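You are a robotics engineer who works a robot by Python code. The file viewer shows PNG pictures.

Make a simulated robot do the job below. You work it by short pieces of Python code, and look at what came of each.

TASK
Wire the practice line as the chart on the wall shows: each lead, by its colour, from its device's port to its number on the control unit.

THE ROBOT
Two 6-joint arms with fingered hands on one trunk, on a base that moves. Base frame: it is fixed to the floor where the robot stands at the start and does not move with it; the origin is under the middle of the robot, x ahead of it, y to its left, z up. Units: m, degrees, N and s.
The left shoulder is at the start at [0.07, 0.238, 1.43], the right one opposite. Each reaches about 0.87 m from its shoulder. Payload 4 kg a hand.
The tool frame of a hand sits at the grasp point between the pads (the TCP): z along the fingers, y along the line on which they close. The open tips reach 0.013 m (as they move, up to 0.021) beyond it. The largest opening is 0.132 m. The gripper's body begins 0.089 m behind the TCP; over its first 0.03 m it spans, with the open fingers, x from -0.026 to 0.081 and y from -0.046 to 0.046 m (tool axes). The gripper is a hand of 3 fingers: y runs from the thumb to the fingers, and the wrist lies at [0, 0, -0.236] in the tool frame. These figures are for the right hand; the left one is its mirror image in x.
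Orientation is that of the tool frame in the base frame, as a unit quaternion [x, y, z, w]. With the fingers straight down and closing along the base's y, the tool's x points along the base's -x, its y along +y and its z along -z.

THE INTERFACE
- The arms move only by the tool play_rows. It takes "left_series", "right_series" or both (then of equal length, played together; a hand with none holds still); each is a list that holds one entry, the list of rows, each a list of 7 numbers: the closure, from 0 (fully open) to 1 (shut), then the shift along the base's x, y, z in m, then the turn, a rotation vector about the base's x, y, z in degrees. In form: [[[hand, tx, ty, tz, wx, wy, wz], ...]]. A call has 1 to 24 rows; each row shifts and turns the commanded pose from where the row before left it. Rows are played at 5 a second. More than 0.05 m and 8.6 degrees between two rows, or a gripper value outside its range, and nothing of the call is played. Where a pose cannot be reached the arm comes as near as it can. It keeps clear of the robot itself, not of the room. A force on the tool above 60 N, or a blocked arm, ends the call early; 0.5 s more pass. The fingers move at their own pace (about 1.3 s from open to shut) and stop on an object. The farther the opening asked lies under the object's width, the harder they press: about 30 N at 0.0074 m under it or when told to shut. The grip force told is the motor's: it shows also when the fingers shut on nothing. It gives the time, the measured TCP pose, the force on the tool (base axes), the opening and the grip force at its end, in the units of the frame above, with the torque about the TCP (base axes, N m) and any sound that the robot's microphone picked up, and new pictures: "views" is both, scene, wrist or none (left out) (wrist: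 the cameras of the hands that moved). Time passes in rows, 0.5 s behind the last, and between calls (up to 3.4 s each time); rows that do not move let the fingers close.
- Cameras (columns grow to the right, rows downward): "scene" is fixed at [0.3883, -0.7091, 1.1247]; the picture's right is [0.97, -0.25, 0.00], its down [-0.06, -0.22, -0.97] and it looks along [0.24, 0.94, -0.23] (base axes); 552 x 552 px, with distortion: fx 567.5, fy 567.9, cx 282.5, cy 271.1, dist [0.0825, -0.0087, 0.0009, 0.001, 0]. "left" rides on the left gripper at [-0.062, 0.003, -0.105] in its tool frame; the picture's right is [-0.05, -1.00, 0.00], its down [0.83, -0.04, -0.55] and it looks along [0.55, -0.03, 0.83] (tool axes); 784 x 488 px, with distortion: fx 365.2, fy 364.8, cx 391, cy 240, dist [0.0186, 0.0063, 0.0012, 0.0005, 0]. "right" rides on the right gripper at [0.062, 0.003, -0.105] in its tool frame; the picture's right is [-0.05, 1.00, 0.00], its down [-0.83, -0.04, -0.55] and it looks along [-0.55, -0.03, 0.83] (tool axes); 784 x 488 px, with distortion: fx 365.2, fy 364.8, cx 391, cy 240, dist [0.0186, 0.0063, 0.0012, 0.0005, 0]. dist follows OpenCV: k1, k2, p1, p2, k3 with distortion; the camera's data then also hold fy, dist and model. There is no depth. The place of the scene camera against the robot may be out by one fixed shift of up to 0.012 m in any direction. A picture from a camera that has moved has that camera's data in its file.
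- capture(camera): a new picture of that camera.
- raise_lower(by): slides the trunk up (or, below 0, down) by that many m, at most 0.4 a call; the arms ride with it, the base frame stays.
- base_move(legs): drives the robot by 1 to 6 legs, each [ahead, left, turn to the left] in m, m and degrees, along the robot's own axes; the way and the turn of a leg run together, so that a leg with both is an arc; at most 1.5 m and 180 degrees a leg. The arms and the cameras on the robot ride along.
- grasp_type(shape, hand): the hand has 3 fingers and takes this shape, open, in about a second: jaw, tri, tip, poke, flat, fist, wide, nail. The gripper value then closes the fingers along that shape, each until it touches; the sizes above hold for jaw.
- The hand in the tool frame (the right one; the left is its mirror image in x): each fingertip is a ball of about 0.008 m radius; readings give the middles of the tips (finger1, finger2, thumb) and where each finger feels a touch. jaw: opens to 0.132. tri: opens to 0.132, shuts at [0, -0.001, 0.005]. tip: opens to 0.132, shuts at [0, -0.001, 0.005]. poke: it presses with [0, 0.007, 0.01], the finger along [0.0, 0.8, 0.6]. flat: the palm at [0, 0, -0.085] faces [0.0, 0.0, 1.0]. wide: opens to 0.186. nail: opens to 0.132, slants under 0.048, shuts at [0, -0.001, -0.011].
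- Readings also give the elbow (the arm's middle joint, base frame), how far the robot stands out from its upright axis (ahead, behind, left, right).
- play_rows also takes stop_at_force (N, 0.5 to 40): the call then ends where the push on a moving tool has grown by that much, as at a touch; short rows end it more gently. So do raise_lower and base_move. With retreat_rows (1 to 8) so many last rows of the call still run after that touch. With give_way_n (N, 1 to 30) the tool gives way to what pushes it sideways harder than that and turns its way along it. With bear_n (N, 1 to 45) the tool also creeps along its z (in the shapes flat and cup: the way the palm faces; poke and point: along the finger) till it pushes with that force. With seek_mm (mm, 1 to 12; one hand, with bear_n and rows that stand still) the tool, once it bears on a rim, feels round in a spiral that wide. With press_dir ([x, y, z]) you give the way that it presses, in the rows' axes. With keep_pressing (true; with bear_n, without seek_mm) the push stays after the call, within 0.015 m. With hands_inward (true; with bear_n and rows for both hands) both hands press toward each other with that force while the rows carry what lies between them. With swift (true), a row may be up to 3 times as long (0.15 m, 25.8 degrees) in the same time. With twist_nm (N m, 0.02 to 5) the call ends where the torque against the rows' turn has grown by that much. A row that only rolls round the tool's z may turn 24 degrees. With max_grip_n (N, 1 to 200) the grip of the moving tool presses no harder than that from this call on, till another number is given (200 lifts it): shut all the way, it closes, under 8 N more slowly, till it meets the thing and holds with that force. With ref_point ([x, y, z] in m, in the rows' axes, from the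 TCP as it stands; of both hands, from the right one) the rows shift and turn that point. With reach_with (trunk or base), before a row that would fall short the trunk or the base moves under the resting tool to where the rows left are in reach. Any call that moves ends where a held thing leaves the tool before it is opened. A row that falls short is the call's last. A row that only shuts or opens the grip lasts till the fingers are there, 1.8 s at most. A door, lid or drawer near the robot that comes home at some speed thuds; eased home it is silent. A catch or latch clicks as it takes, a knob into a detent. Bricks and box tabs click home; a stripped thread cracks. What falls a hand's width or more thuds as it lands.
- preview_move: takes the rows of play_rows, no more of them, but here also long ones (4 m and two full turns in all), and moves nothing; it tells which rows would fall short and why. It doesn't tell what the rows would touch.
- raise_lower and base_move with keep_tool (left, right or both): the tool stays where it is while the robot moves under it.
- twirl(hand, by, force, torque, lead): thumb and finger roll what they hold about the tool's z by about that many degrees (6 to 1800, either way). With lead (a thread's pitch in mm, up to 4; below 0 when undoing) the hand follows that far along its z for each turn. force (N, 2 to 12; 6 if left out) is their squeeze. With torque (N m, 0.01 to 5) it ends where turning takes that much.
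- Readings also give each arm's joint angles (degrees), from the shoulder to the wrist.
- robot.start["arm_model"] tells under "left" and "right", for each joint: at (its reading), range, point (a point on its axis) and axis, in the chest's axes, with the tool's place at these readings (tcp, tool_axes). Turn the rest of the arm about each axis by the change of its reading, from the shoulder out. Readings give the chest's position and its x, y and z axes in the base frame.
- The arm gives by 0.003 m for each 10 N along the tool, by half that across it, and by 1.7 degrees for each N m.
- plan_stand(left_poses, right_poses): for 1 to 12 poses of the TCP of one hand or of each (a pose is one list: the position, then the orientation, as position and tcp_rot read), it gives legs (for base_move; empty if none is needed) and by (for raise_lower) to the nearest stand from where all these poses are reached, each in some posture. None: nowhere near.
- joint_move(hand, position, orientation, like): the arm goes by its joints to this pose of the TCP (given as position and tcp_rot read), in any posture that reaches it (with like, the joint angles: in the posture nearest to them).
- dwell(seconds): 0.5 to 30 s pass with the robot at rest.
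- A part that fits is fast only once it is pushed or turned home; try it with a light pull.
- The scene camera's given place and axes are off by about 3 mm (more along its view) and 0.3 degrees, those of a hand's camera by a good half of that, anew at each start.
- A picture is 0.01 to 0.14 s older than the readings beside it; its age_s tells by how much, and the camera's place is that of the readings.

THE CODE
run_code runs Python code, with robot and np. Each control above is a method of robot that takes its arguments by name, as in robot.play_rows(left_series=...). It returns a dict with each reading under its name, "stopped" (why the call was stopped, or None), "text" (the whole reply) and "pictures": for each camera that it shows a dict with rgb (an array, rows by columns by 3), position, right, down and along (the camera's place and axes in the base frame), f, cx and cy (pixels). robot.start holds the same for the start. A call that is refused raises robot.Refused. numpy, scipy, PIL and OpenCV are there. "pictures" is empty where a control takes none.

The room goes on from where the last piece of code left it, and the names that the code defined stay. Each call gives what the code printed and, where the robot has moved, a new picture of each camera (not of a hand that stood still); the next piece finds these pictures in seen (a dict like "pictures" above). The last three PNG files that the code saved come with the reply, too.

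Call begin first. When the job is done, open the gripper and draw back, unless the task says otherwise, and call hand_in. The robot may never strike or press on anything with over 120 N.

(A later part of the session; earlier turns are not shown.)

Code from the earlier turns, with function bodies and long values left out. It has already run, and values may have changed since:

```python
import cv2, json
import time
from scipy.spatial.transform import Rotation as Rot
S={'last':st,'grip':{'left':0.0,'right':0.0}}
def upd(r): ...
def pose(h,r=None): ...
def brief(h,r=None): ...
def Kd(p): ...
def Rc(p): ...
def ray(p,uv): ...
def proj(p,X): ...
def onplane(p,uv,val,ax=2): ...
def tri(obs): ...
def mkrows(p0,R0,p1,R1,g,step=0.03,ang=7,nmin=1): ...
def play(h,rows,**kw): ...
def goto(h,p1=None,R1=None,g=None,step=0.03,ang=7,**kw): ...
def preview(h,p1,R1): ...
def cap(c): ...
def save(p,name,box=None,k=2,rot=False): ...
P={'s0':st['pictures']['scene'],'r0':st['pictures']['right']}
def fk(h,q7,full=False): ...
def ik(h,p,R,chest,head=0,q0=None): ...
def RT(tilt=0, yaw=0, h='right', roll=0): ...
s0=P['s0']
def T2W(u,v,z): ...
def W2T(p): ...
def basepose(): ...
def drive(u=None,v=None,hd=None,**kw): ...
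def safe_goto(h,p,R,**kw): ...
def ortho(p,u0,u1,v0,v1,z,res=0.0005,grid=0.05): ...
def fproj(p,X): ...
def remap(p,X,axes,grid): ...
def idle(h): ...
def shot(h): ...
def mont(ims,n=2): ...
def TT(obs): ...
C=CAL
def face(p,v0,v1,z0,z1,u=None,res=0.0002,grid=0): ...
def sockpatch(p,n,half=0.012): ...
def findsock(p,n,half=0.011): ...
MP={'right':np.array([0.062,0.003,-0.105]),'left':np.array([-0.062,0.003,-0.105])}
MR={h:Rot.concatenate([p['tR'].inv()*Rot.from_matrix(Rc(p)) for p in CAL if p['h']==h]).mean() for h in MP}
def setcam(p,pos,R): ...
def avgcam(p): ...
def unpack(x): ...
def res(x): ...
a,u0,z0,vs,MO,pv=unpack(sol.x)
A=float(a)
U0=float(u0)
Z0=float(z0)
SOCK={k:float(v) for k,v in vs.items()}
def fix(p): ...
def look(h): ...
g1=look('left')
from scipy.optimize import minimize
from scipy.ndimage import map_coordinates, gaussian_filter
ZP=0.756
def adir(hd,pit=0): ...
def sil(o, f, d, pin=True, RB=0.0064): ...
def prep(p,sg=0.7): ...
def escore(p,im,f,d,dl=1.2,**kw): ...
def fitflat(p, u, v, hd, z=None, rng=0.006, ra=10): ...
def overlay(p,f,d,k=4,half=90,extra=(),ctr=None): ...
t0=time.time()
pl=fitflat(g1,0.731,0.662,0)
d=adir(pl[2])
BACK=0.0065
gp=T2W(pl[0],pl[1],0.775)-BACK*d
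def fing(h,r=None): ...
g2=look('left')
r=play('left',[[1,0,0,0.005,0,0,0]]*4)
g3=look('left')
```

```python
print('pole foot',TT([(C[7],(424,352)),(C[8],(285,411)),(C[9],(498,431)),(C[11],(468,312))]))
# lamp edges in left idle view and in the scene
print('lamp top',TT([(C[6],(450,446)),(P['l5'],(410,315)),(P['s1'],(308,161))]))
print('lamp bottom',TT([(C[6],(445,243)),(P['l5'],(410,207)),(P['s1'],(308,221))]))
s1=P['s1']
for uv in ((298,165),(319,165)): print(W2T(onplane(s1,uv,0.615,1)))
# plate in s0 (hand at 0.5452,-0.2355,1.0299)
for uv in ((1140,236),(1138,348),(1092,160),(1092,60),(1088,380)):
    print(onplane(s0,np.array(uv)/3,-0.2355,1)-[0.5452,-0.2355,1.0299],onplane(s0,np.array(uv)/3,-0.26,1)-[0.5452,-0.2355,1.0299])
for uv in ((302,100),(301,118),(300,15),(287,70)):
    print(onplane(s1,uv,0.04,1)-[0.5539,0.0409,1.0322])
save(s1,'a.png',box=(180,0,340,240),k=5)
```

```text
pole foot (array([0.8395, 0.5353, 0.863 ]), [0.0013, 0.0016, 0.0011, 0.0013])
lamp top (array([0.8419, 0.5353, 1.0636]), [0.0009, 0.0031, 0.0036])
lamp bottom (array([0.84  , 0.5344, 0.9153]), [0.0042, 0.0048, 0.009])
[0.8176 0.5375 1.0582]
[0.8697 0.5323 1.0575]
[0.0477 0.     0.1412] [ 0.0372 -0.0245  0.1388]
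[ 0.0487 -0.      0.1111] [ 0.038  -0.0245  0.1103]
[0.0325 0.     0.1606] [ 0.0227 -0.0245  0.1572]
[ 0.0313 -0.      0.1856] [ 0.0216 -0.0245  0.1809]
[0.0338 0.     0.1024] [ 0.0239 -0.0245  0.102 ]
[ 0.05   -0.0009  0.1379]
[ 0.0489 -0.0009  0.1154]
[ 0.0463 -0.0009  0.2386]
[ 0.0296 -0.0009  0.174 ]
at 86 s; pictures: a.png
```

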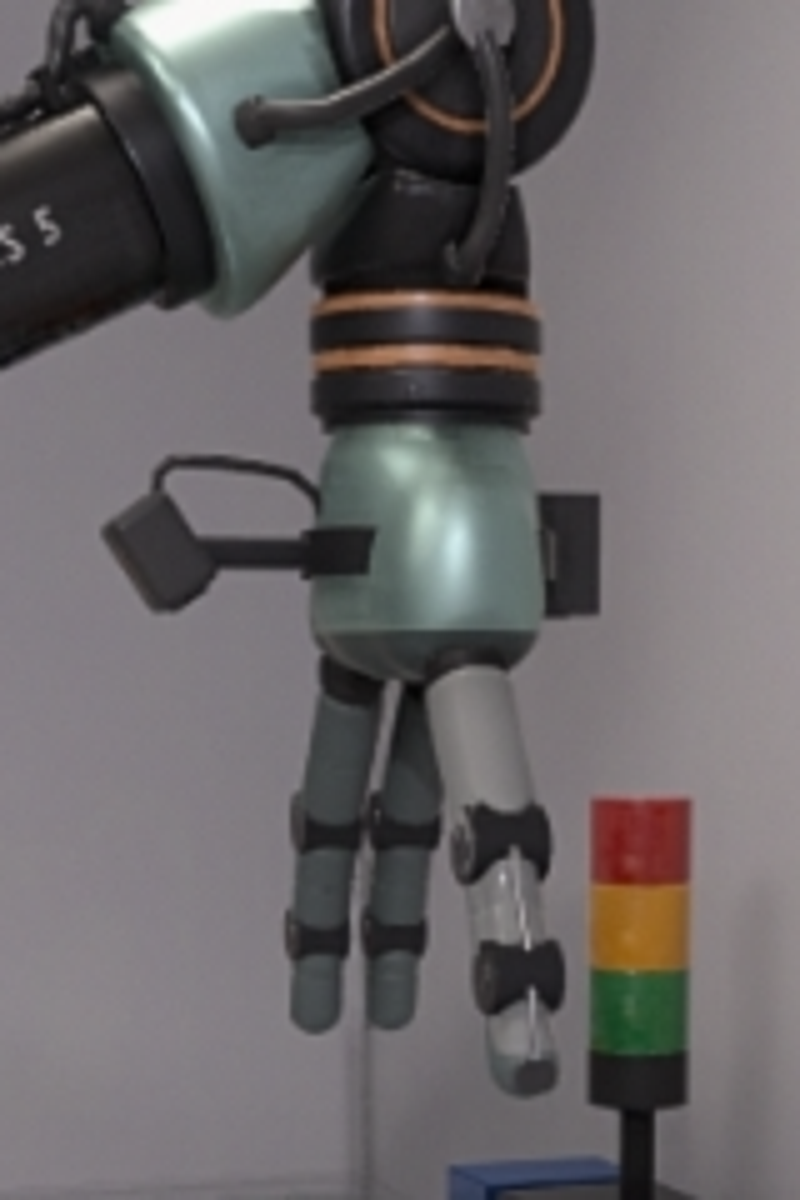

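```python
def tooldir(h,yaw,pit):
    sx=1 if h=='left' else -1   # tool x that points to the pin
    return np.array([sx*np.cos(np.radians(yaw))*np.cos(np.radians(pit)),np.sin(np.radians(yaw))*np.cos(np.radians(pit)),-np.sin(np.radians(pit))])
def inhand(p,x0=None,zt=0.0087,pit=0.0,free=False):
    h=p['h'];sx=1 if h=='left' else -1
    im2=prep(p,1.4);im=prep(p)
    def fd(x):
        z=x[3]*1e-3 if free else zt; pp=x[4] if free else pit
        d=tooldir(h,x[2],pp); f=np.array([sx*x[0]*1e-3,x[1]*1e-3,z])
        f[2]+=d[2]*x[0]*1e-3   # z is given at the TCP
        return f,d
    def sc(x,im,dl):
        f,d=fd(x);return -escore(p,im,p['tp']+p['tR'].apply(f),p['tR'].apply(d),dl)
    cand=[np.array([a_,b_,c_]) for a_ in np.arange(14,29,2.) for b_ in np.arange(-4,4.1,1.) for c_ in np.arange(-9,9.1,3)] if x0 is None else [np.array(x0[:3],float)]
    if free: cand=[np.r_[c,zt*1e3,pit] for c in cand]
    cand.sort(key=lambda x:sc(x,im2,2));best=None
    for x in cand[:4]:
        for im_,dl in((im2,2),(im,1.2)):
            s=minimize(sc,x,args=(im_,dl),method='Nelder-Mead',options=dict(initial_simplex=x+np.r_[np.zeros((1,len(x))),np.diag([1.,0.7,1.5,1.5,3][:len(x)])],xatol=0.02,fatol=1e-5,maxfev=1500));x=s.x
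        if best is None or s.fun<best.fun:best=s
    f,d=fd(best.x);return dict(f=f,d=d,x=best.x,sc=-best.fun)
def ovh(p,H,**kw): return overlay(p,p['tp']+p['tR'].apply(H['f']),p['tR'].apply(H['d']),**kw)
for g in (g2,g3):
    H=inhand(g);print(H['x'],H['sc']);Hf=inhand(g,H['x'],free=True);print('  free',Hf['x'],Hf['sc'])
def align(h,H,n,gap,tilt=0,dv=0,dz=0,dyaw=0):
    # tool pose with the pin tip gap before socket n
    R=RT(tilt,A,h);dw=R.apply(H['d']);ye=np.degrees(np.arctan2(dw[1],dw[0]))-A
    R=Rot.from_euler('z',-ye+dyaw,degrees=True)*R
    tip=T2W(U0-gap,SOCK[n]+dv,Z0+dz)
    return tip-R.apply(H['f']+0.018*H['d']),R
p,R=pose('left');goto('left',p+[0,0,0.045],step=0.012)
safe_goto('left',*align('left',H,'RUN',0.008,tilt=1),step=0.012);upd(robot.dwell(seconds=0.5));brief('left');fing('left')
g4=look('left');H=inhand(g4,H['x']);print(H['x'],H['sc'],inhand(g4,H['x'],free=True)['x'])
def offs(p,H,n):
    fs=findsock(p,n);tip=W2T(p['tp']+p['tR'].apply(H['f']+0.018*H['d']));dw=W2T(p['tR'].apply(H['d']))
    sv,sz=(fs[1],fs[2]) if fs else (SOCK[n],Z0)
    o=np.array([U0-tip[0],sv-tip[1],sz-tip[2]])
    print('socket-tip mm (u,v,z)',np.round(o*1e3,2),'ring',None if not fs else np.round([(sv-SOCK[n])*1e3,(sz-Z0)*1e3,fs[3]],2),'yaw %.1f pitch %.1f'%(np.degrees(np.arctan2(dw[1],dw[0])),np.degrees(np.arcsin(dw[2]))))
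    return o
o=offs(g4,H,'RUN')
save(ovh(g4,H,extra=[T2W(U0,SOCK['RUN'],Z0)]),'a.png',k=1)
```

```text
[20.5762 -0.3897 -0.7115] 0.3689551841368717
  free [21.604  -0.4928 -0.6375 10.5457  0.9414] 0.3707796263571685
[20.4226 -0.1909 -1.4655] 0.38347966485494706
  free [24.0003 -0.3927 -1.1487 14.2301  2.2225] 0.3914714204614492
left t 89.7 p [0.6897 0.6615 0.8285] rpy [179.8  -0.9   4.6] F [0.0, -0.6, 0.2] w 0.0053 gf 4.6 J [28.2, -0.7, 0.0, 71.5, -0.4, -98.7, -90.9] stop None
  w 0.0053 gf 4.6 tips [[-0.0115, 0.0116, 0.0061], [0.0115, 0.0119, 0.0058], [-0.0003, -0.0103, 0.0036]] touch [[-0.0082, 0.0072, 0.009], [0.0106, 0.0061, 0.0081], [-0.0008, -0.0051, 0.0062]]
[20.7719 -0.3489 -1.6683] 0.3869486075323239 [22.5141 -0.4481 -1.5796 12.0398  1.929 ]
socket-tip mm (u,v,z) [ 6.2   0.32 -0.51] ring [-0.33 -0.2   0.88] yaw 0.6 pitch 0.8
at 90 s; pictures: scene, left, a.png
```

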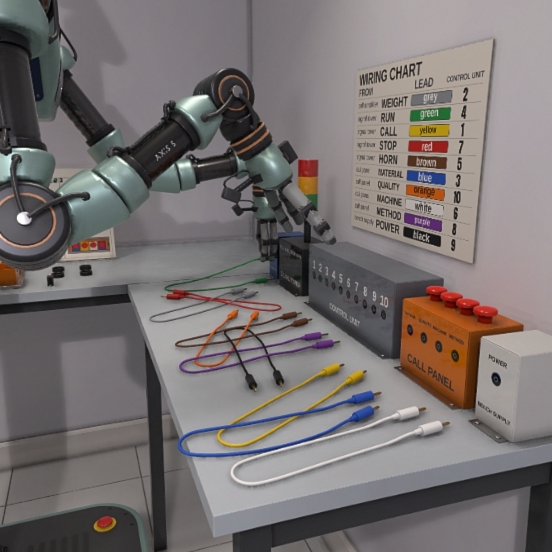

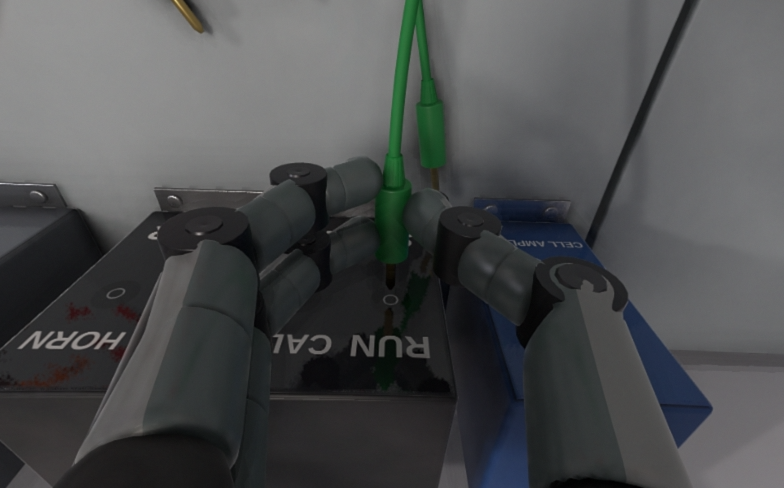

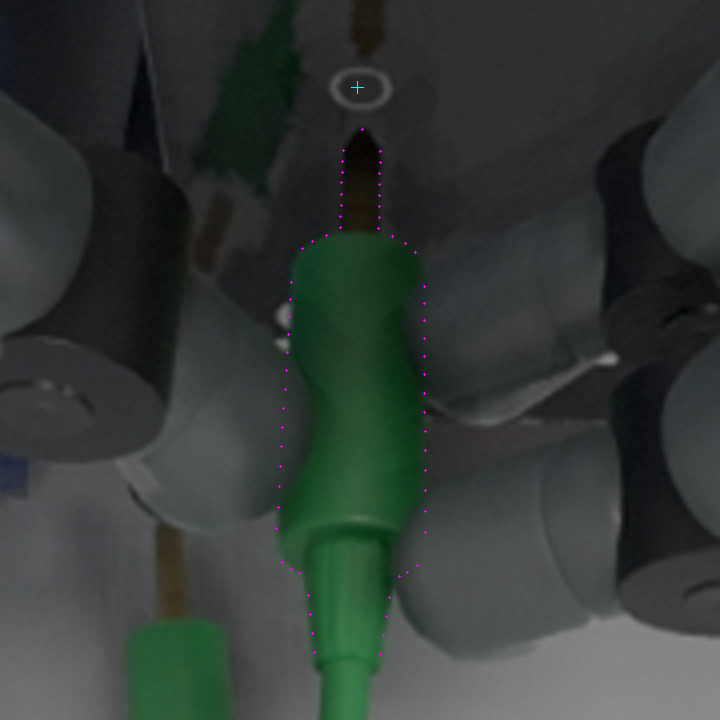

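```python
def rel(h,du=0,dv=0,dz=0,n=1,g=None,w=(0,0,0),**kw):
    d=T2W(du,dv,dz)/n; g=S['grip'][h] if g is None else g
    return play(h,[[float(g),*map(float,d),*[float(x)/n for x in w]]]*n,**kw)
def Ft(h): return np.round(W2T(np.array(S['last'][h+'_ft_force'])),1)
def snd(r):
    return [ (k,v) for k,v in r.items() if 'sound' in k.lower() or 'heard' in k.lower()]
rel('left',0,o[1],o[2])
r=rel('left',du=o[0]+0.004,n=8,stop_at_force=5);print(W2T(pose('left')[0]),Ft('left'),snd(r));fing('left')
g5=look('left');H5=inhand(g5,H['x']);print(H5['x']);offs(g5,H5,'RUN')
save(ovh(g5,H5,extra=[T2W(U0,SOCK['RUN'],Z0)]),'a.png',k=1)
```

```text
[0.7602 0.5905 0.8267] [-1.4 -0.2 -0.4] []
  w 0.0042 gf 5.4 tips [[-0.0115, 0.0116, 0.0061], [0.0119, 0.0127, 0.0045], [0.0003, -0.0121, 0.0055]] touch [[-0.0097, 0.0061, 0.008], [0.0123, 0.0061, 0.0079], [0.0, -0.0055, 0.008]]
[20.7576 -0.6568 -0.7604]
socket-tip mm (u,v,z) [-4.01  0.29  0.81] ring None yaw -0.3 pitch 0.9
at 98 s; pictures: scene, left, a.png
```

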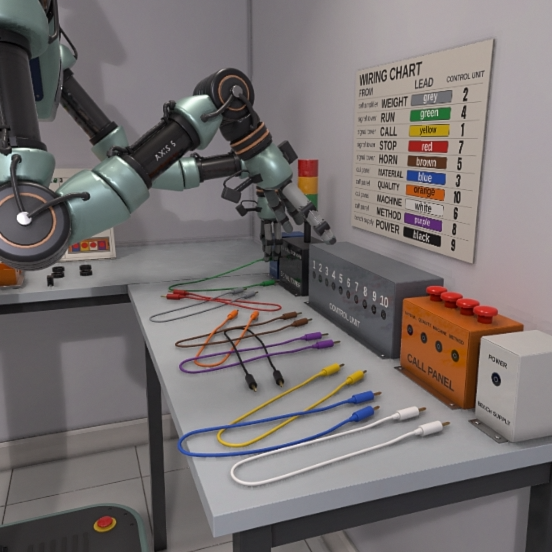

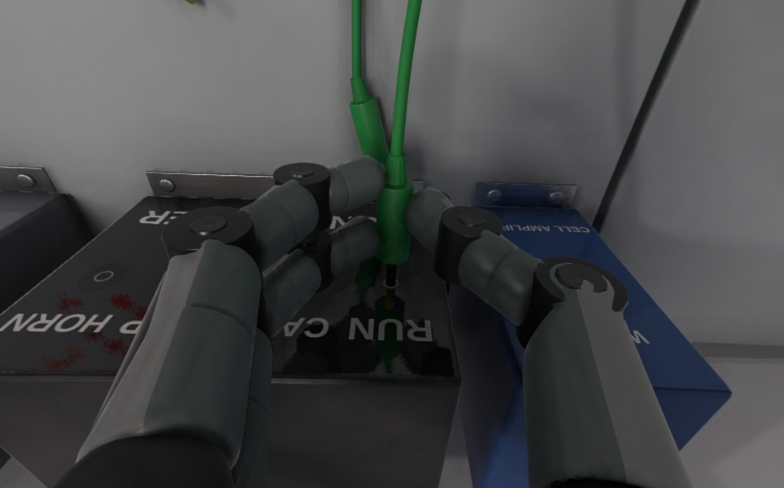

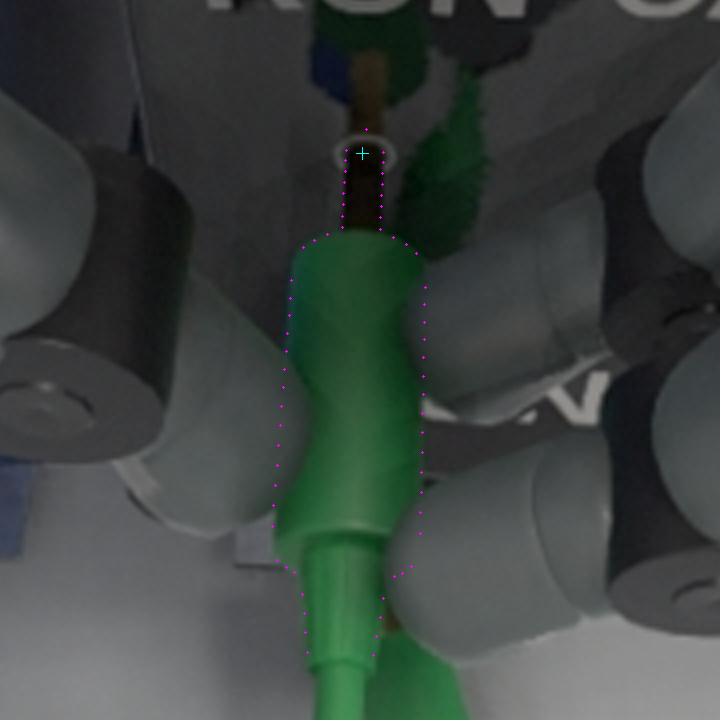

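```python
for i in range(5):
    r=rel('left',du=0.003,n=2,stop_at_force=10);print(W2T(pose('left')[0]),Ft('left'),snd(r));fing('left')
    if r['stopped']:break
g6=look('left');H6=inhand(g6,H['x']);print(H6['x']);offs(g6,H6,'RUN')
save(ovh(g6,H6,extra=[T2W(U0,SOCK['RUN'],Z0)]),'a.png',k=1)
```

```text
[0.7619 0.5907 0.8267] [-2.6 -0.2  0.9] []
  w 0.005 gf 4.8 tips [[-0.0115, 0.0129, 0.0052], [0.0121, 0.012, 0.006], [0.0003, -0.0121, 0.0055]] touch [[-0.0093, 0.006, 0.0072], [0.0122, 0.0064, 0.0076], [0.0, -0.0048, 0.0066]]
[0.7636 0.5897 0.8267] [-7.6 -0.1  1.2] []
  w 0.0051 gf 5.6 tips [[-0.0115, 0.0129, 0.0052], [0.0119, 0.0116, 0.0058], [0.0003, -0.0121, 0.0055]] touch [[-0.0099, 0.0065, 0.0077], [0.0126, 0.0062, 0.0087], [-0.001, -0.0061, 0.0069]]
[0.7659 0.5909 0.8271] [-7.2  0.4  2.3] []
  w 0.0052 gf 5.3 tips [[-0.0111, 0.0114, 0.0055], [0.0119, 0.0116, 0.0058], [-0.0012, -0.0116, 0.0039]] touch [[-0.0111, 0.0051, 0.0066], [0.0113, 0.0052, 0.007], [-0.0001, -0.0048, 0.0066]]
[0.7694 0.5901 0.8271] [-7.3  0.5  2.9] []
  w 0.0053 gf 4.6 tips [[-0.0111, 0.0114, 0.0055], [0.0119, 0.0117, 0.0047], [-0.0012, -0.0116, 0.0039]] touch [[-0.0113, 0.0049, 0.008], [0.012, 0.0047, 0.0074], [0.0007, -0.0049, 0.0068]]
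[0.7728 0.5922 0.8276] [-5.8  0.2  3.3] []
  w 0.0053 gf 5.2 tips [[-0.0111, 0.0114, 0.0055], [0.0119, 0.0117, 0.0047], [-0.0012, -0.0116, 0.0039]] touch [[-0.0112, 0.0048, 0.0076], [0.0108, 0.0049, 0.0068], [0.0015, -0.0057, 0.0081]]
[23.5039 -0.9754 -0.6801]
socket-tip mm (u,v,z) [-18.26  -0.53   0.05] ring None yaw -0.4 pitch 0.5
at 107 s; pictures: scene, left, a.png
```

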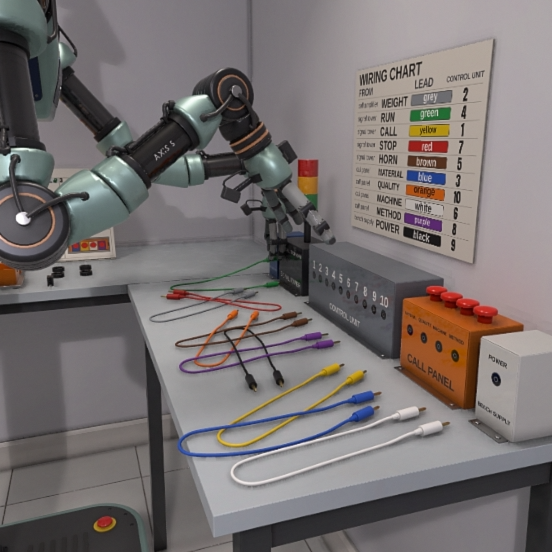

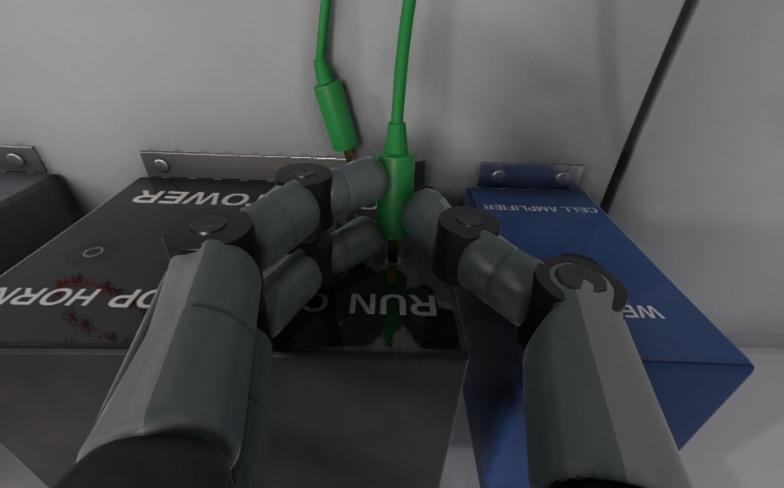

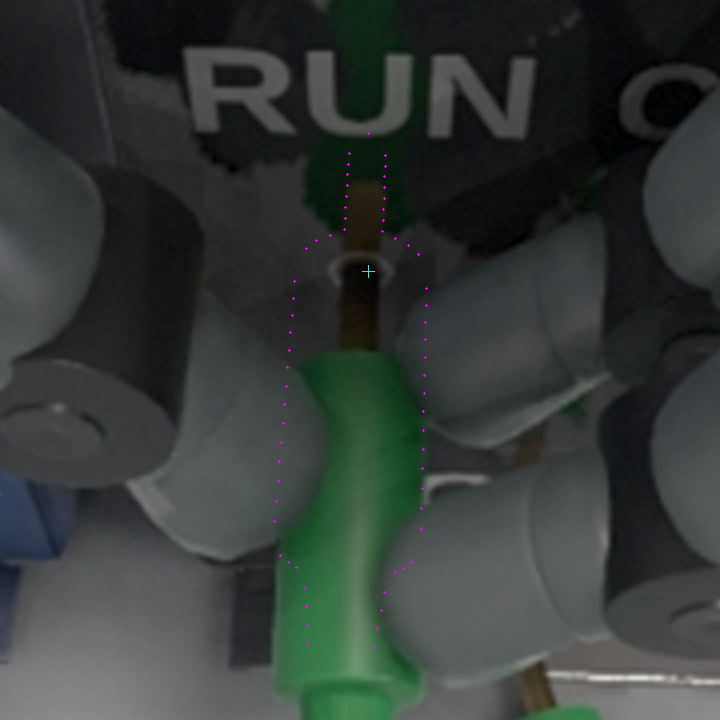

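```python
def feel(h,t=0.6):
    r=upd(robot.dwell(seconds=t)); 
    print(np.round(W2T(pose(h)[0]),4),'F',Ft(h),'T',r[h+'_torque'],'gf',r[h+'_gripper_force'],'w',r[h+'_gripper_width'],snd(r)); return r
r=feel('left');print([k for k in r if 'left' in k])
for i in range(4):
    rel('left',du=-0.001,n=1);feel('left')
g7=look('left')
save(np.hstack([g6['rgb'][100:340,250:550],g7['rgb'][100:340,250:550]]),'a.png',k=3,rot=True)
```

```text
[0.7732 0.5922 0.8275] F [-7.4 -0.1  4.2] T [-0.02, 0.03, 0.04] gf 5.7 w 0.0053 []
['left_position', 'left_tcp_rot', 'left_ft_force', 'left_mean force', 'left_torque', 'left_gripper_width', 'left_gripper_force', 'left_shape', 'left_fingertips', 'left_touch', 'left_joint angles', 'left_elbow', 'trunk travel left (down, up)']
[0.7724 0.5896 0.8275] F [-5.9  0.4  2.8] T [0.01, 0.06, -0.03] gf 5.1 w 0.0053 []
[0.7722 0.5896 0.8276] F [-4.6  0.3  2.7] T [0.02, 0.03, 0.04] gf 4.9 w 0.0053 []
[0.7729 0.5896 0.8271] F [-2.9  0.8  1.8] T [-0.01, 0.02, 0.0] gf 5.1 w 0.0053 []
[0.7724 0.591  0.8265] F [1.6 0.8 2.2] T [0.03, -0.03, -0.01] gf 5.0 w 0.0053 []
at 112 s; pictures: scene, a.png
```

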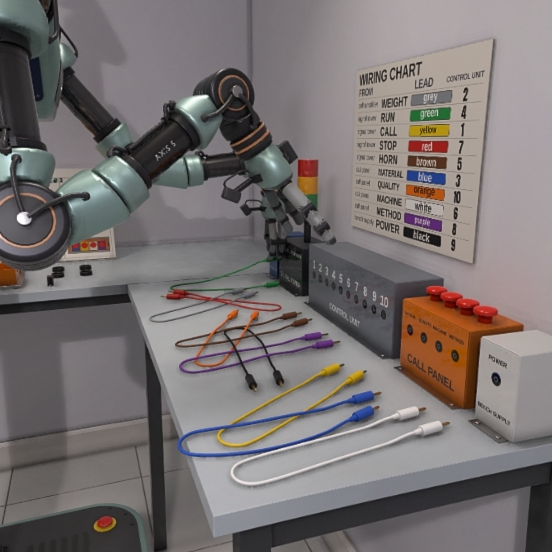

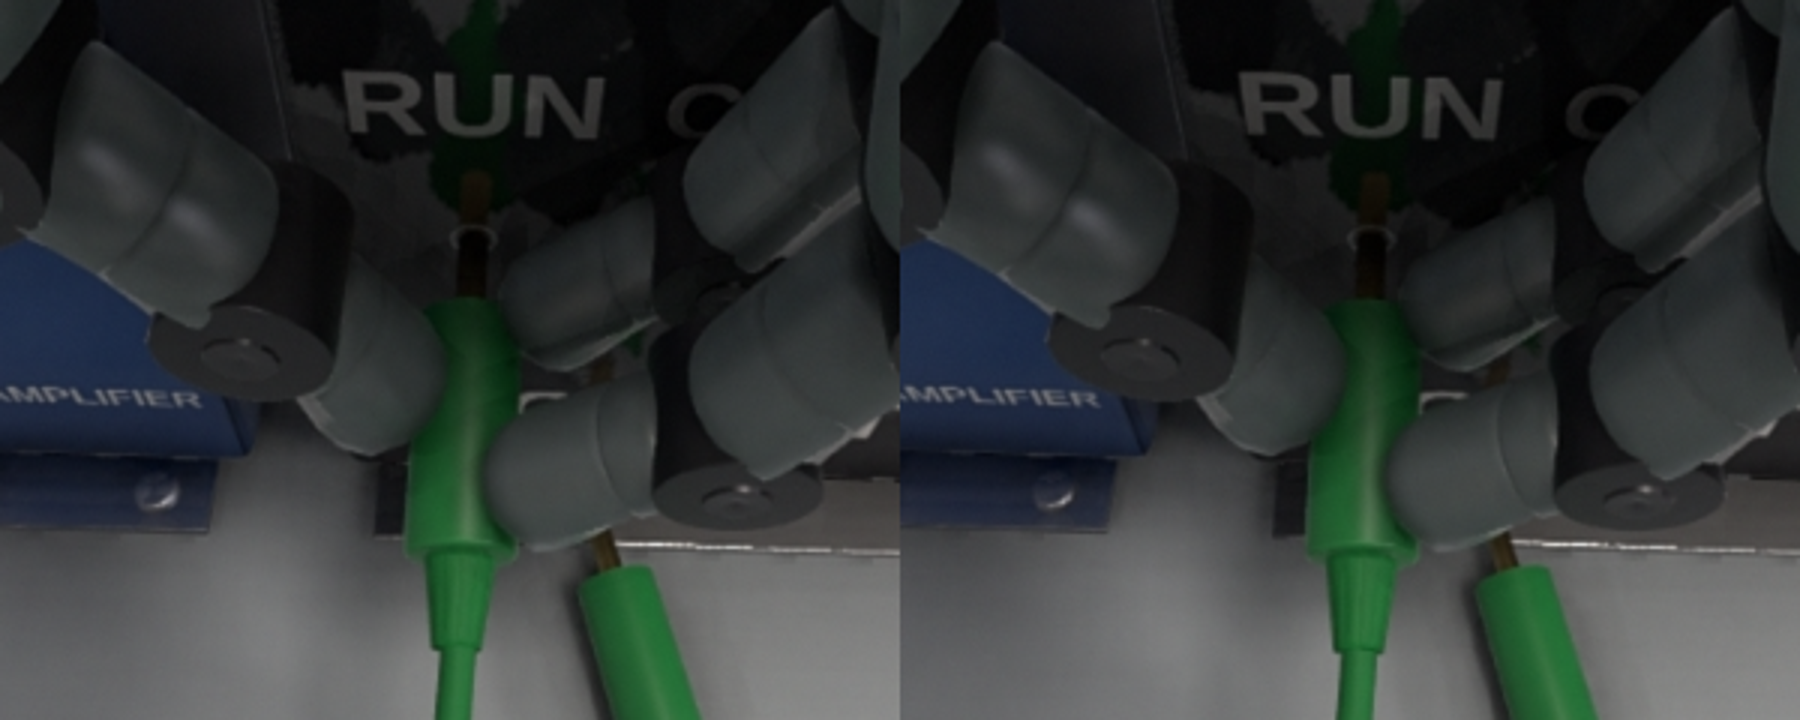

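```python
def Fm(h):
    r=S['last'];return np.round(W2T(np.array(r.get(h+'_mean force',r[h+'_ft_force']))),1)
def feel(h,t=0.8):
    r=upd(robot.dwell(seconds=t)); 
    print(np.round(W2T(pose(h)[0]),4),'Fm',Fm(h),'gf',r[h+'_gripper_force'],'w',r[h+'_gripper_width'],snd(r)); return r
feel('left')
rel('left',du=-0.001,n=1);feel('left')
rel('left',du=-0.0007,n=1);feel('left')
g7=look('left')
save(np.hstack([g6['rgb'][100:340,250:550],g7['rgb'][100:340,250:550]]),'a.png',k=3,rot=True)
```

```text
[0.7723 0.591  0.8264] Fm [1.  0.  2.3] gf 4.8 w 0.0053 []
[0.7719 0.5907 0.8262] Fm [3.  0.4 2.1] gf 5.0 w 0.0053 []
[0.7719 0.5907 0.8262] Fm [3.1 0.7 2.3] gf 5.1 w 0.0053 []
at 115 s; pictures: scene, a.png
```

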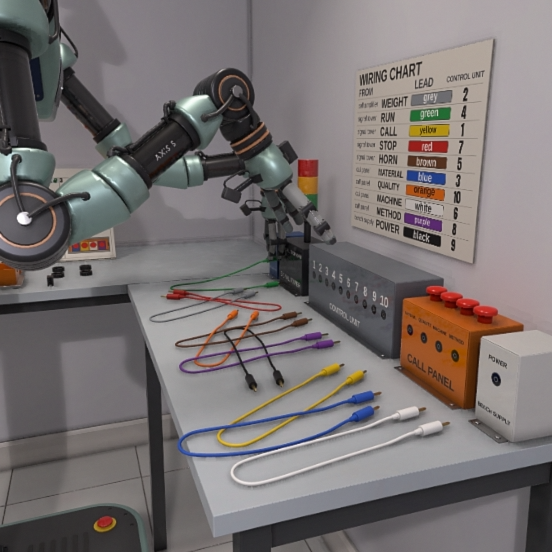

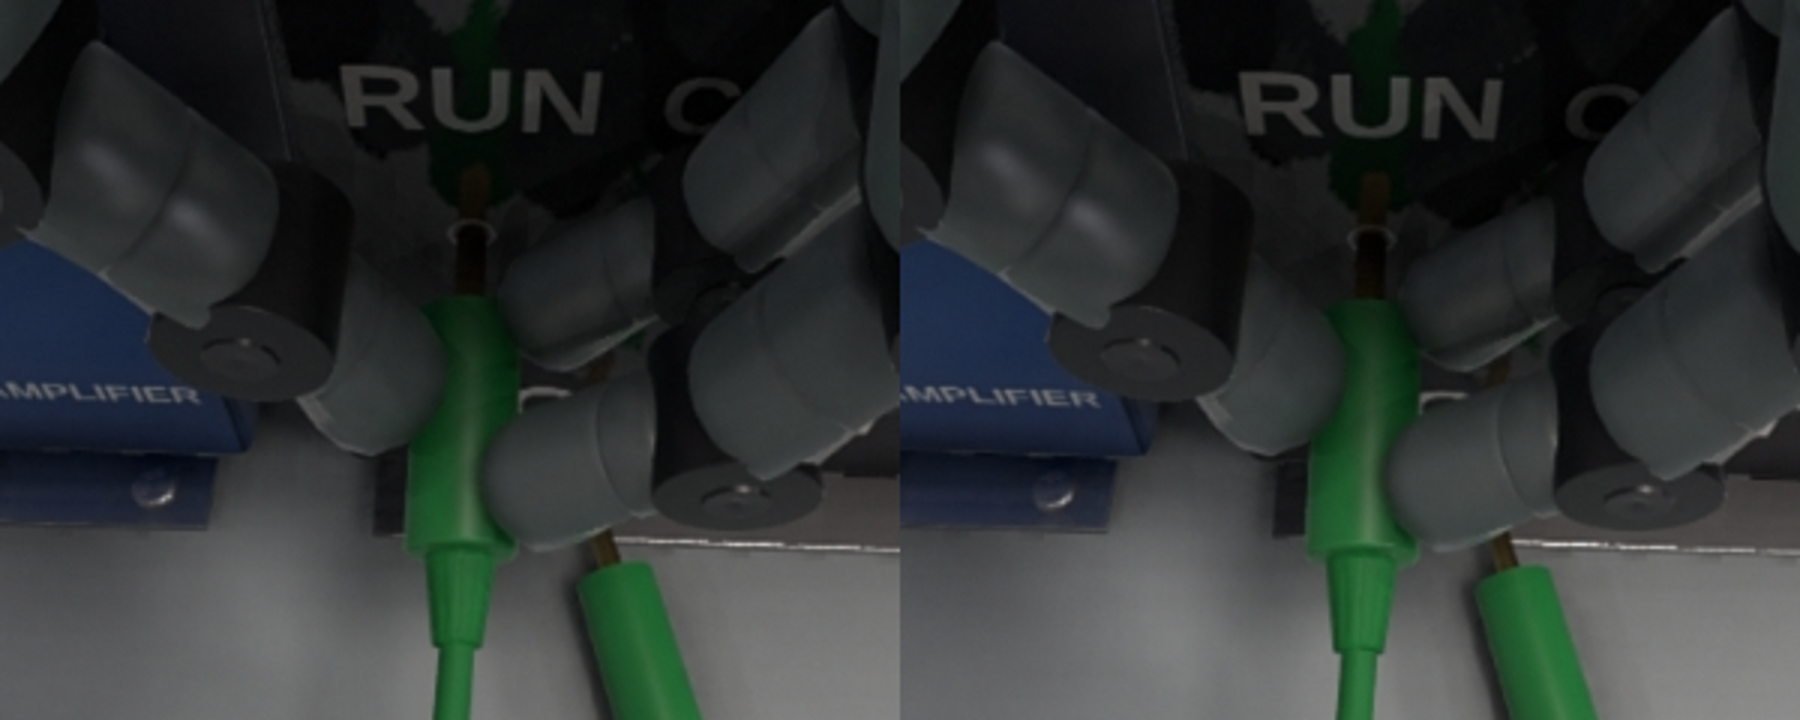

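```python
rel('left',du=0.002,n=1);feel('left')
play('left',[[0.86,0,0,0,0,0,0]]*2);feel('left');fing('left')
g8=look('left')
save(np.hstack([g7['rgb'][100:340,250:550],g8['rgb'][100:340,250:550]]),'a.png',k=3,rot=True)
```

```text
[0.7722 0.5908 0.8262] Fm [-0.2  0.5  2.4] gf 4.4 w 0.0053 []
[0.7721 0.5904 0.8274] Fm [-0.1  0.1 -0.3] gf 0.1 w 0.0179 []
  w 0.0179 gf 0.1 tips [[-0.0118, 0.0169, 0.0055], [0.0123, 0.0169, 0.0057], [0.0009, -0.0188, 0.0046]] touch None
at 118 s; pictures: scene, left, a.png
```

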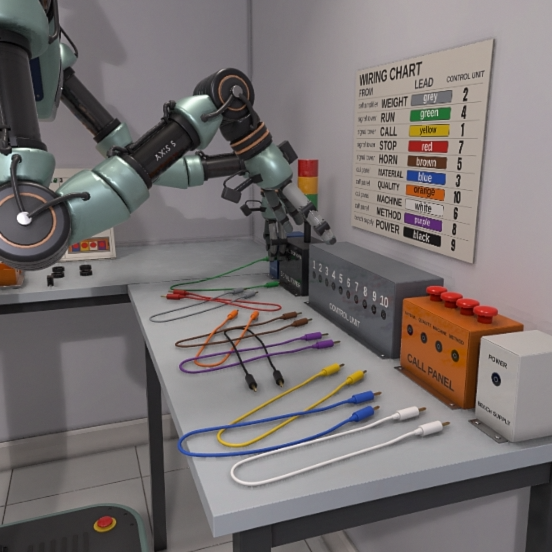

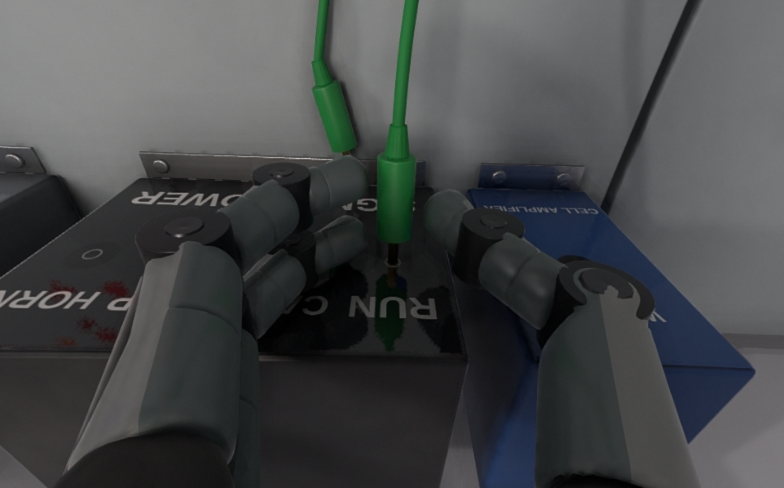

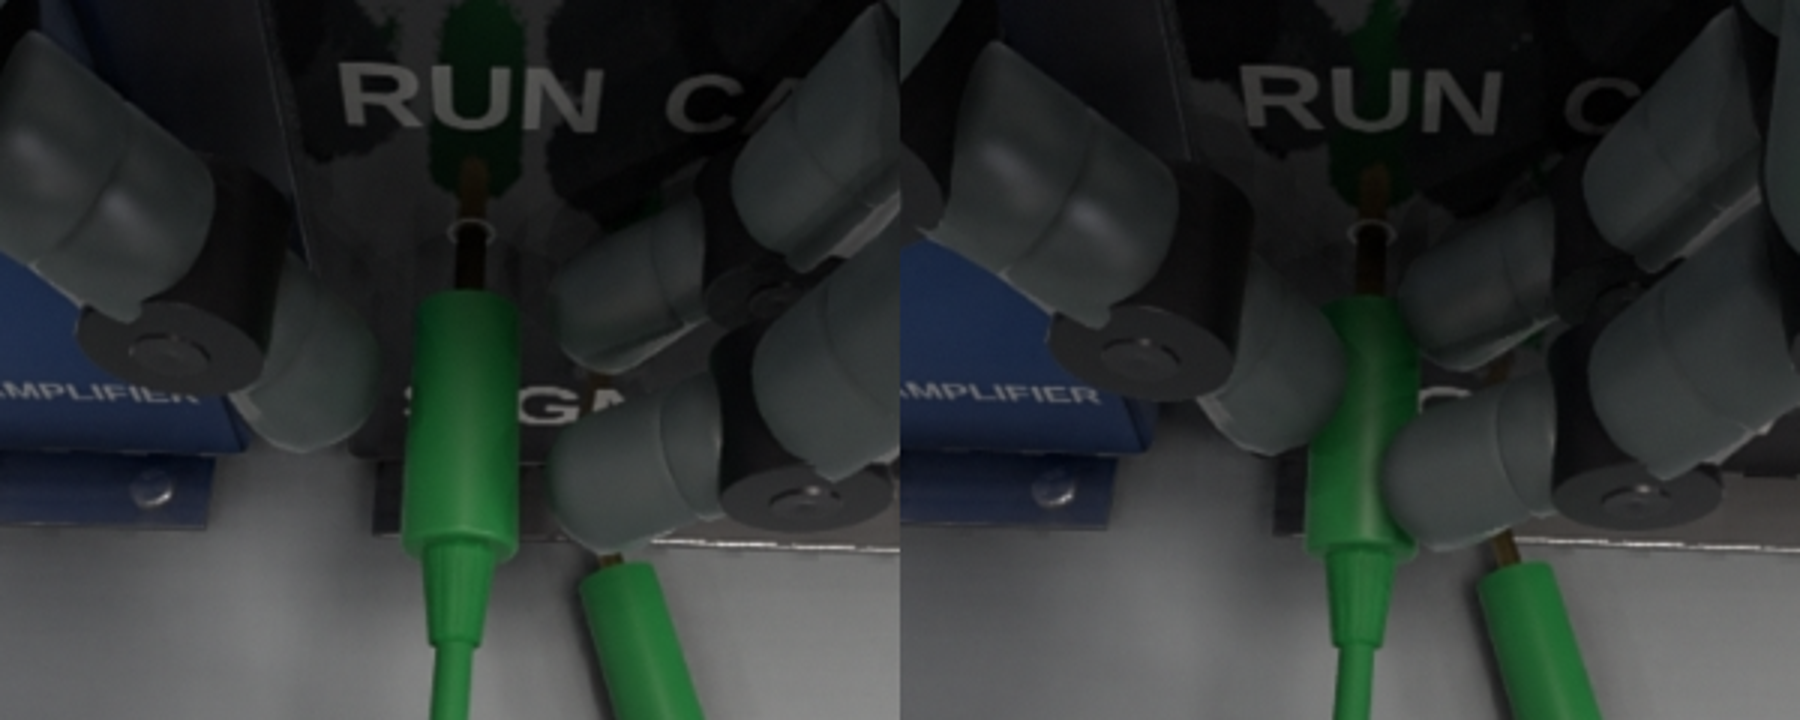

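```python
def gapfit(p,n,lo=-0.003,hi=0.018):
    im2=prep(p,1.3);im=prep(p)
    def fd(x):
        d=adir(x[2]);return T2W(U0,SOCK[n]+x[1]*1e-3,Z0)-x[0]*1e-3*d,d
    def sc(x,im,dl): return -escore(p,im,*fd(x),dl,pin=False)
    cand=[np.array([a_,b_,0.]) for a_ in np.arange(lo*1e3,hi*1e3,1.) for b_ in (-1.5,-0.75,0,0.75,1.5)]
    cand.sort(key=lambda x:sc(x,im2,2));best=None
    for x in cand[:4]:
        s=minimize(sc,x,args=(im,1.2),method='Nelder-Mead',options=dict(initial_simplex=x+np.r_[np.zeros((1,3)),np.diag([1.,0.5,1.])],xatol=0.02,fatol=1e-5))
        if best is None or s.fun<best.fun:best=s
    return best.x,-best.fun,fd(best.x)
x,sc_,fd_=gapfit(g8,'RUN');print(x,sc_)
ims=[overlay(g8,*fd_,k=3)]
tp=W2T(g8['tp']);print(tp)
du=(U0-x[0]*1e-3-0.023)-tp[0];dv=SOCK['RUN']+x[1]*1e-3-tp[1];dz=Z0+0.004-tp[2];print(du,dv,dz)
rel('left',du,dv,dz,n=3);feel('left')
play('left',[[1,0,0,0,0,0,0]]*3,max_grip_n=25);feel('left');fing('left')
g9=look('left');x,sc_,fd_=gapfit(g9,'RUN');print(x,sc_);ims.append(overlay(g9,*fd_,k=3))
save(np.hstack(ims),'a.png',k=1)
```

```text
[12.9967 -0.0807 -0.0165] 0.45885876082537463
[0.7723 0.5905 0.8262]
-0.012159683175455682 0.0004902755877809195 -0.0033639557768289086
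[0.7598 0.5904 0.8236] Fm [-0.4 -0.   0.3] gf 0.1 w 0.0179 []
[0.7595 0.5904 0.8234] Fm [-1.3  0.  -0.1] gf 24.9 w 0.0077 []
  w 0.0077 gf 24.9 tips [[-0.0116, 0.0108, 0.0047], [0.0115, 0.012, 0.0051], [-0.0004, -0.0108, 0.0027]] touch [[-0.0092, 0.0068, 0.0058], [0.0113, 0.0071, 0.0045], [0.001, -0.0055, 0.0045]]
[13.2261  0.0633  2.2293] 0.351133679709675
at 122 s; pictures: scene, left, a.png
```

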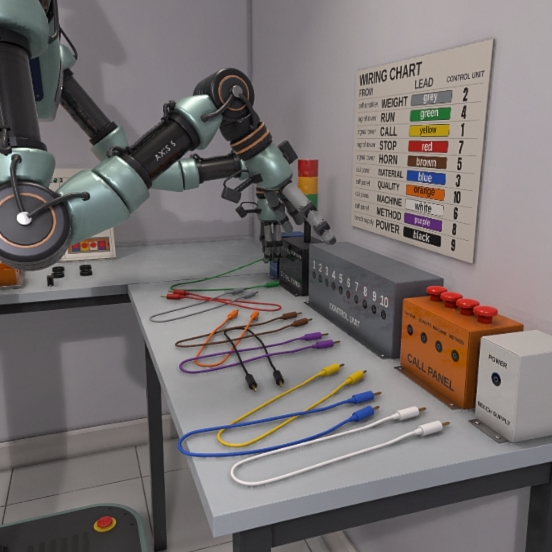

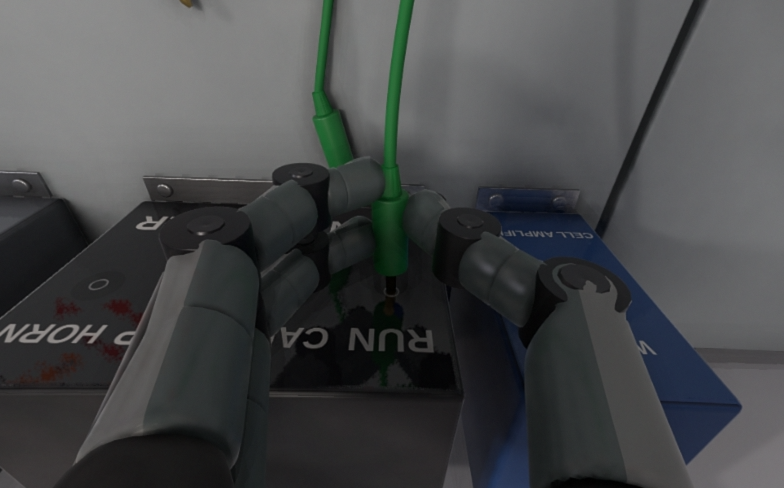

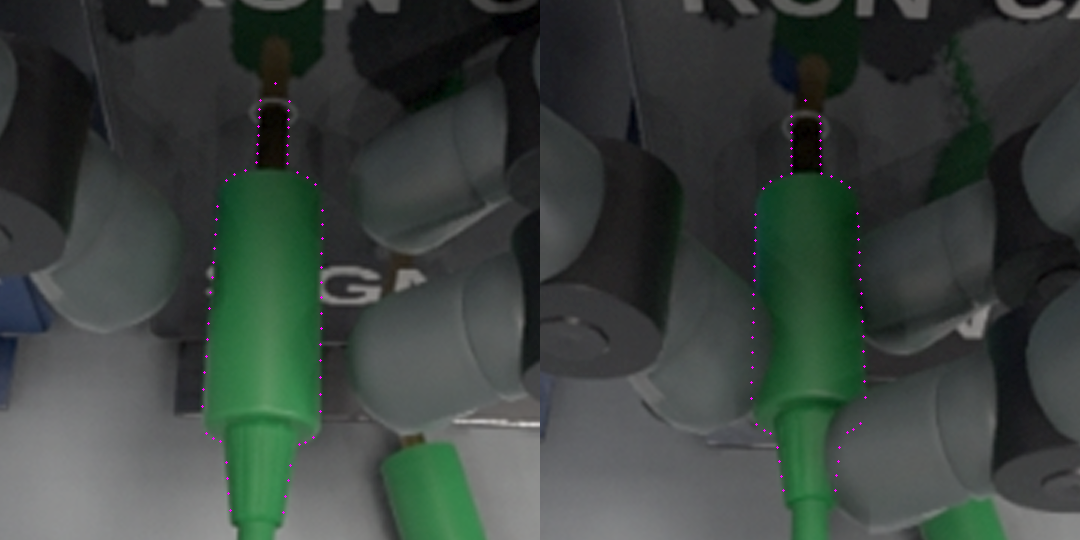

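```python
for i in range(10):
    r=rel('left',du=0.0025,n=2,stop_at_force=15);print(W2T(pose('left')[0]),Ft('left'),snd(r))
    if r['stopped'] or Ft('left')[0]<-17 or W2T(pose('left')[0])[0]>0.776:break
fing('left');print(r['text'][-300:])
g10=look('left');x,sc_,fd_=gapfit(g10,'RUN');print(x,sc_);save(overlay(g10,*fd_,k=4),'a.png',k=1)
```

```text
[0.76   0.5907 0.8236] [-3.6 -0.5  0.3] []
[0.763  0.5906 0.8221] [-4.7 -0.1  0.1] []
[0.7658 0.591  0.8224] [-6.4 -0.4  0.8] []
[0.7662 0.5909 0.8225] [-7.9  0.2  1.1] []
[0.7656 0.59   0.8226] [-11.5   0.2   1.6] []
[0.7659 0.59   0.8224] [-16.4   0.9   2.4] []
[0.7655 0.5905 0.8222] [-22.9   0.8   3.8] []
  w 0.0077 gf 24.9 tips [[-0.0116, 0.0108, 0.0047], [0.0119, 0.012, 0.0055], [-0.0004, -0.0108, 0.0027]] touch [[-0.0075, 0.0078, 0.0046], [0.0111, 0.007, 0.0052], [0.0008, -0.0051, 0.0029]]
 about the tool's z of: [80.0, -260.0]
trunk travel left (down, up): [-0.755, 0.185]
robot x, y, heading: [0.1463, 0.3749, 5.5]
stands out: [0.624, 0.263, 0.293, 0.412]
chest position: [0.1431, 0.3762, 1.3098]
chest axes: [[0.9952, 0.0977, 0.0015], [-0.0977, 0.9952, 0.0004], [-0.0014, -0.0006, 1.0]]
[ 8.3177 -0.57    2.0213] 0.35621786653472665
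at 129 s; pictures: scene, left, a.png
```

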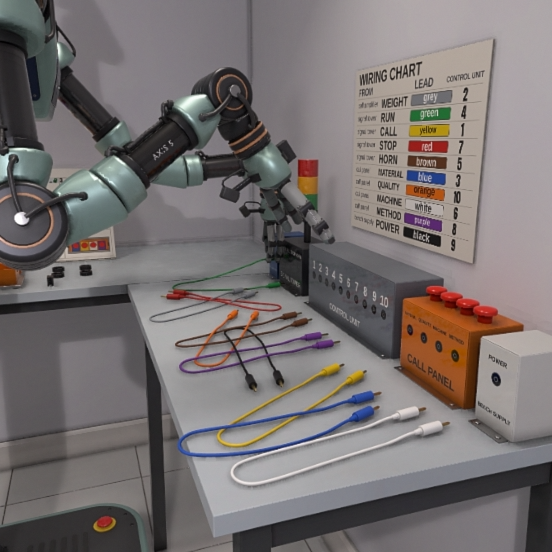

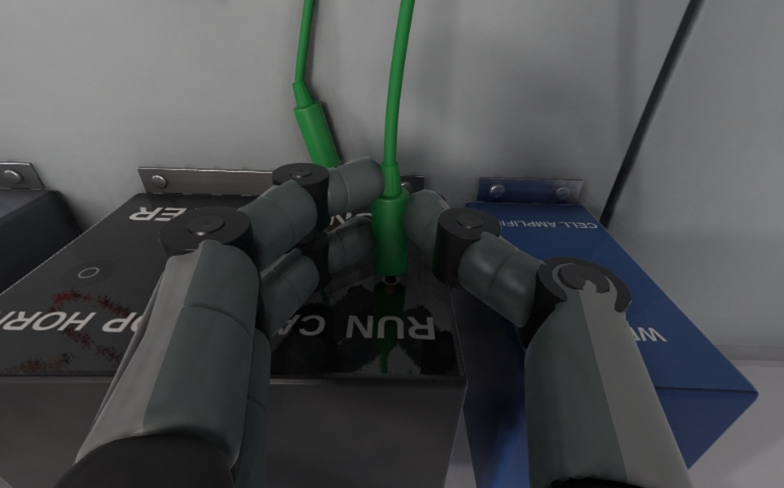

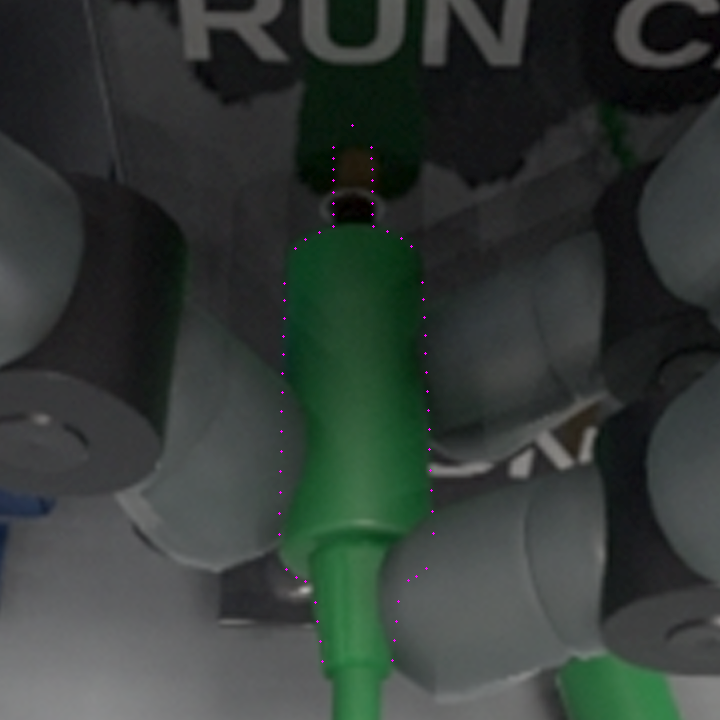

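```python
r=feel('left');print(W2T(np.array(r['left_torque'])))
rel('left',du=-0.009,n=4);r=feel('left');print(W2T(np.array(r['left_torque'])))
play('left',[[0.86,0,0,0,0,0,0]]*2);feel('left');fing('left')
g11=look('left');x,sc_,fd_=gapfit(g11,'RUN');print(x,sc_);save(overlay(g11,*fd_,k=6,half=60),'a.png',k=1)
save(cap('scene'),'b.png',box=(220,130,340,310),k=6)
```

```text
[0.7655 0.5904 0.8223] Fm [-21.5   0.5   3.5] gf 25.0 w 0.0077 []
[-0.0111  0.0915 -0.12  ]
[0.7663 0.5912 0.8226] Fm [-5.9  0.5  1.2] gf 24.5 w 0.0077 []
[-0.014   0.0617 -0.07  ]
[0.7662 0.5915 0.8228] Fm [-0.1 -0.3 -0. ] gf 0.1 w 0.0186 []
  w 0.0186 gf 0.1 tips [[-0.012, 0.0172, 0.005], [0.0125, 0.0161, 0.0058], [0.0008, -0.0193, 0.0037]] touch None
[ 6.8812 -0.3393  0.3836] 0.4469594210386276
at 134 s; pictures: scene, left, a.png, b.png
```

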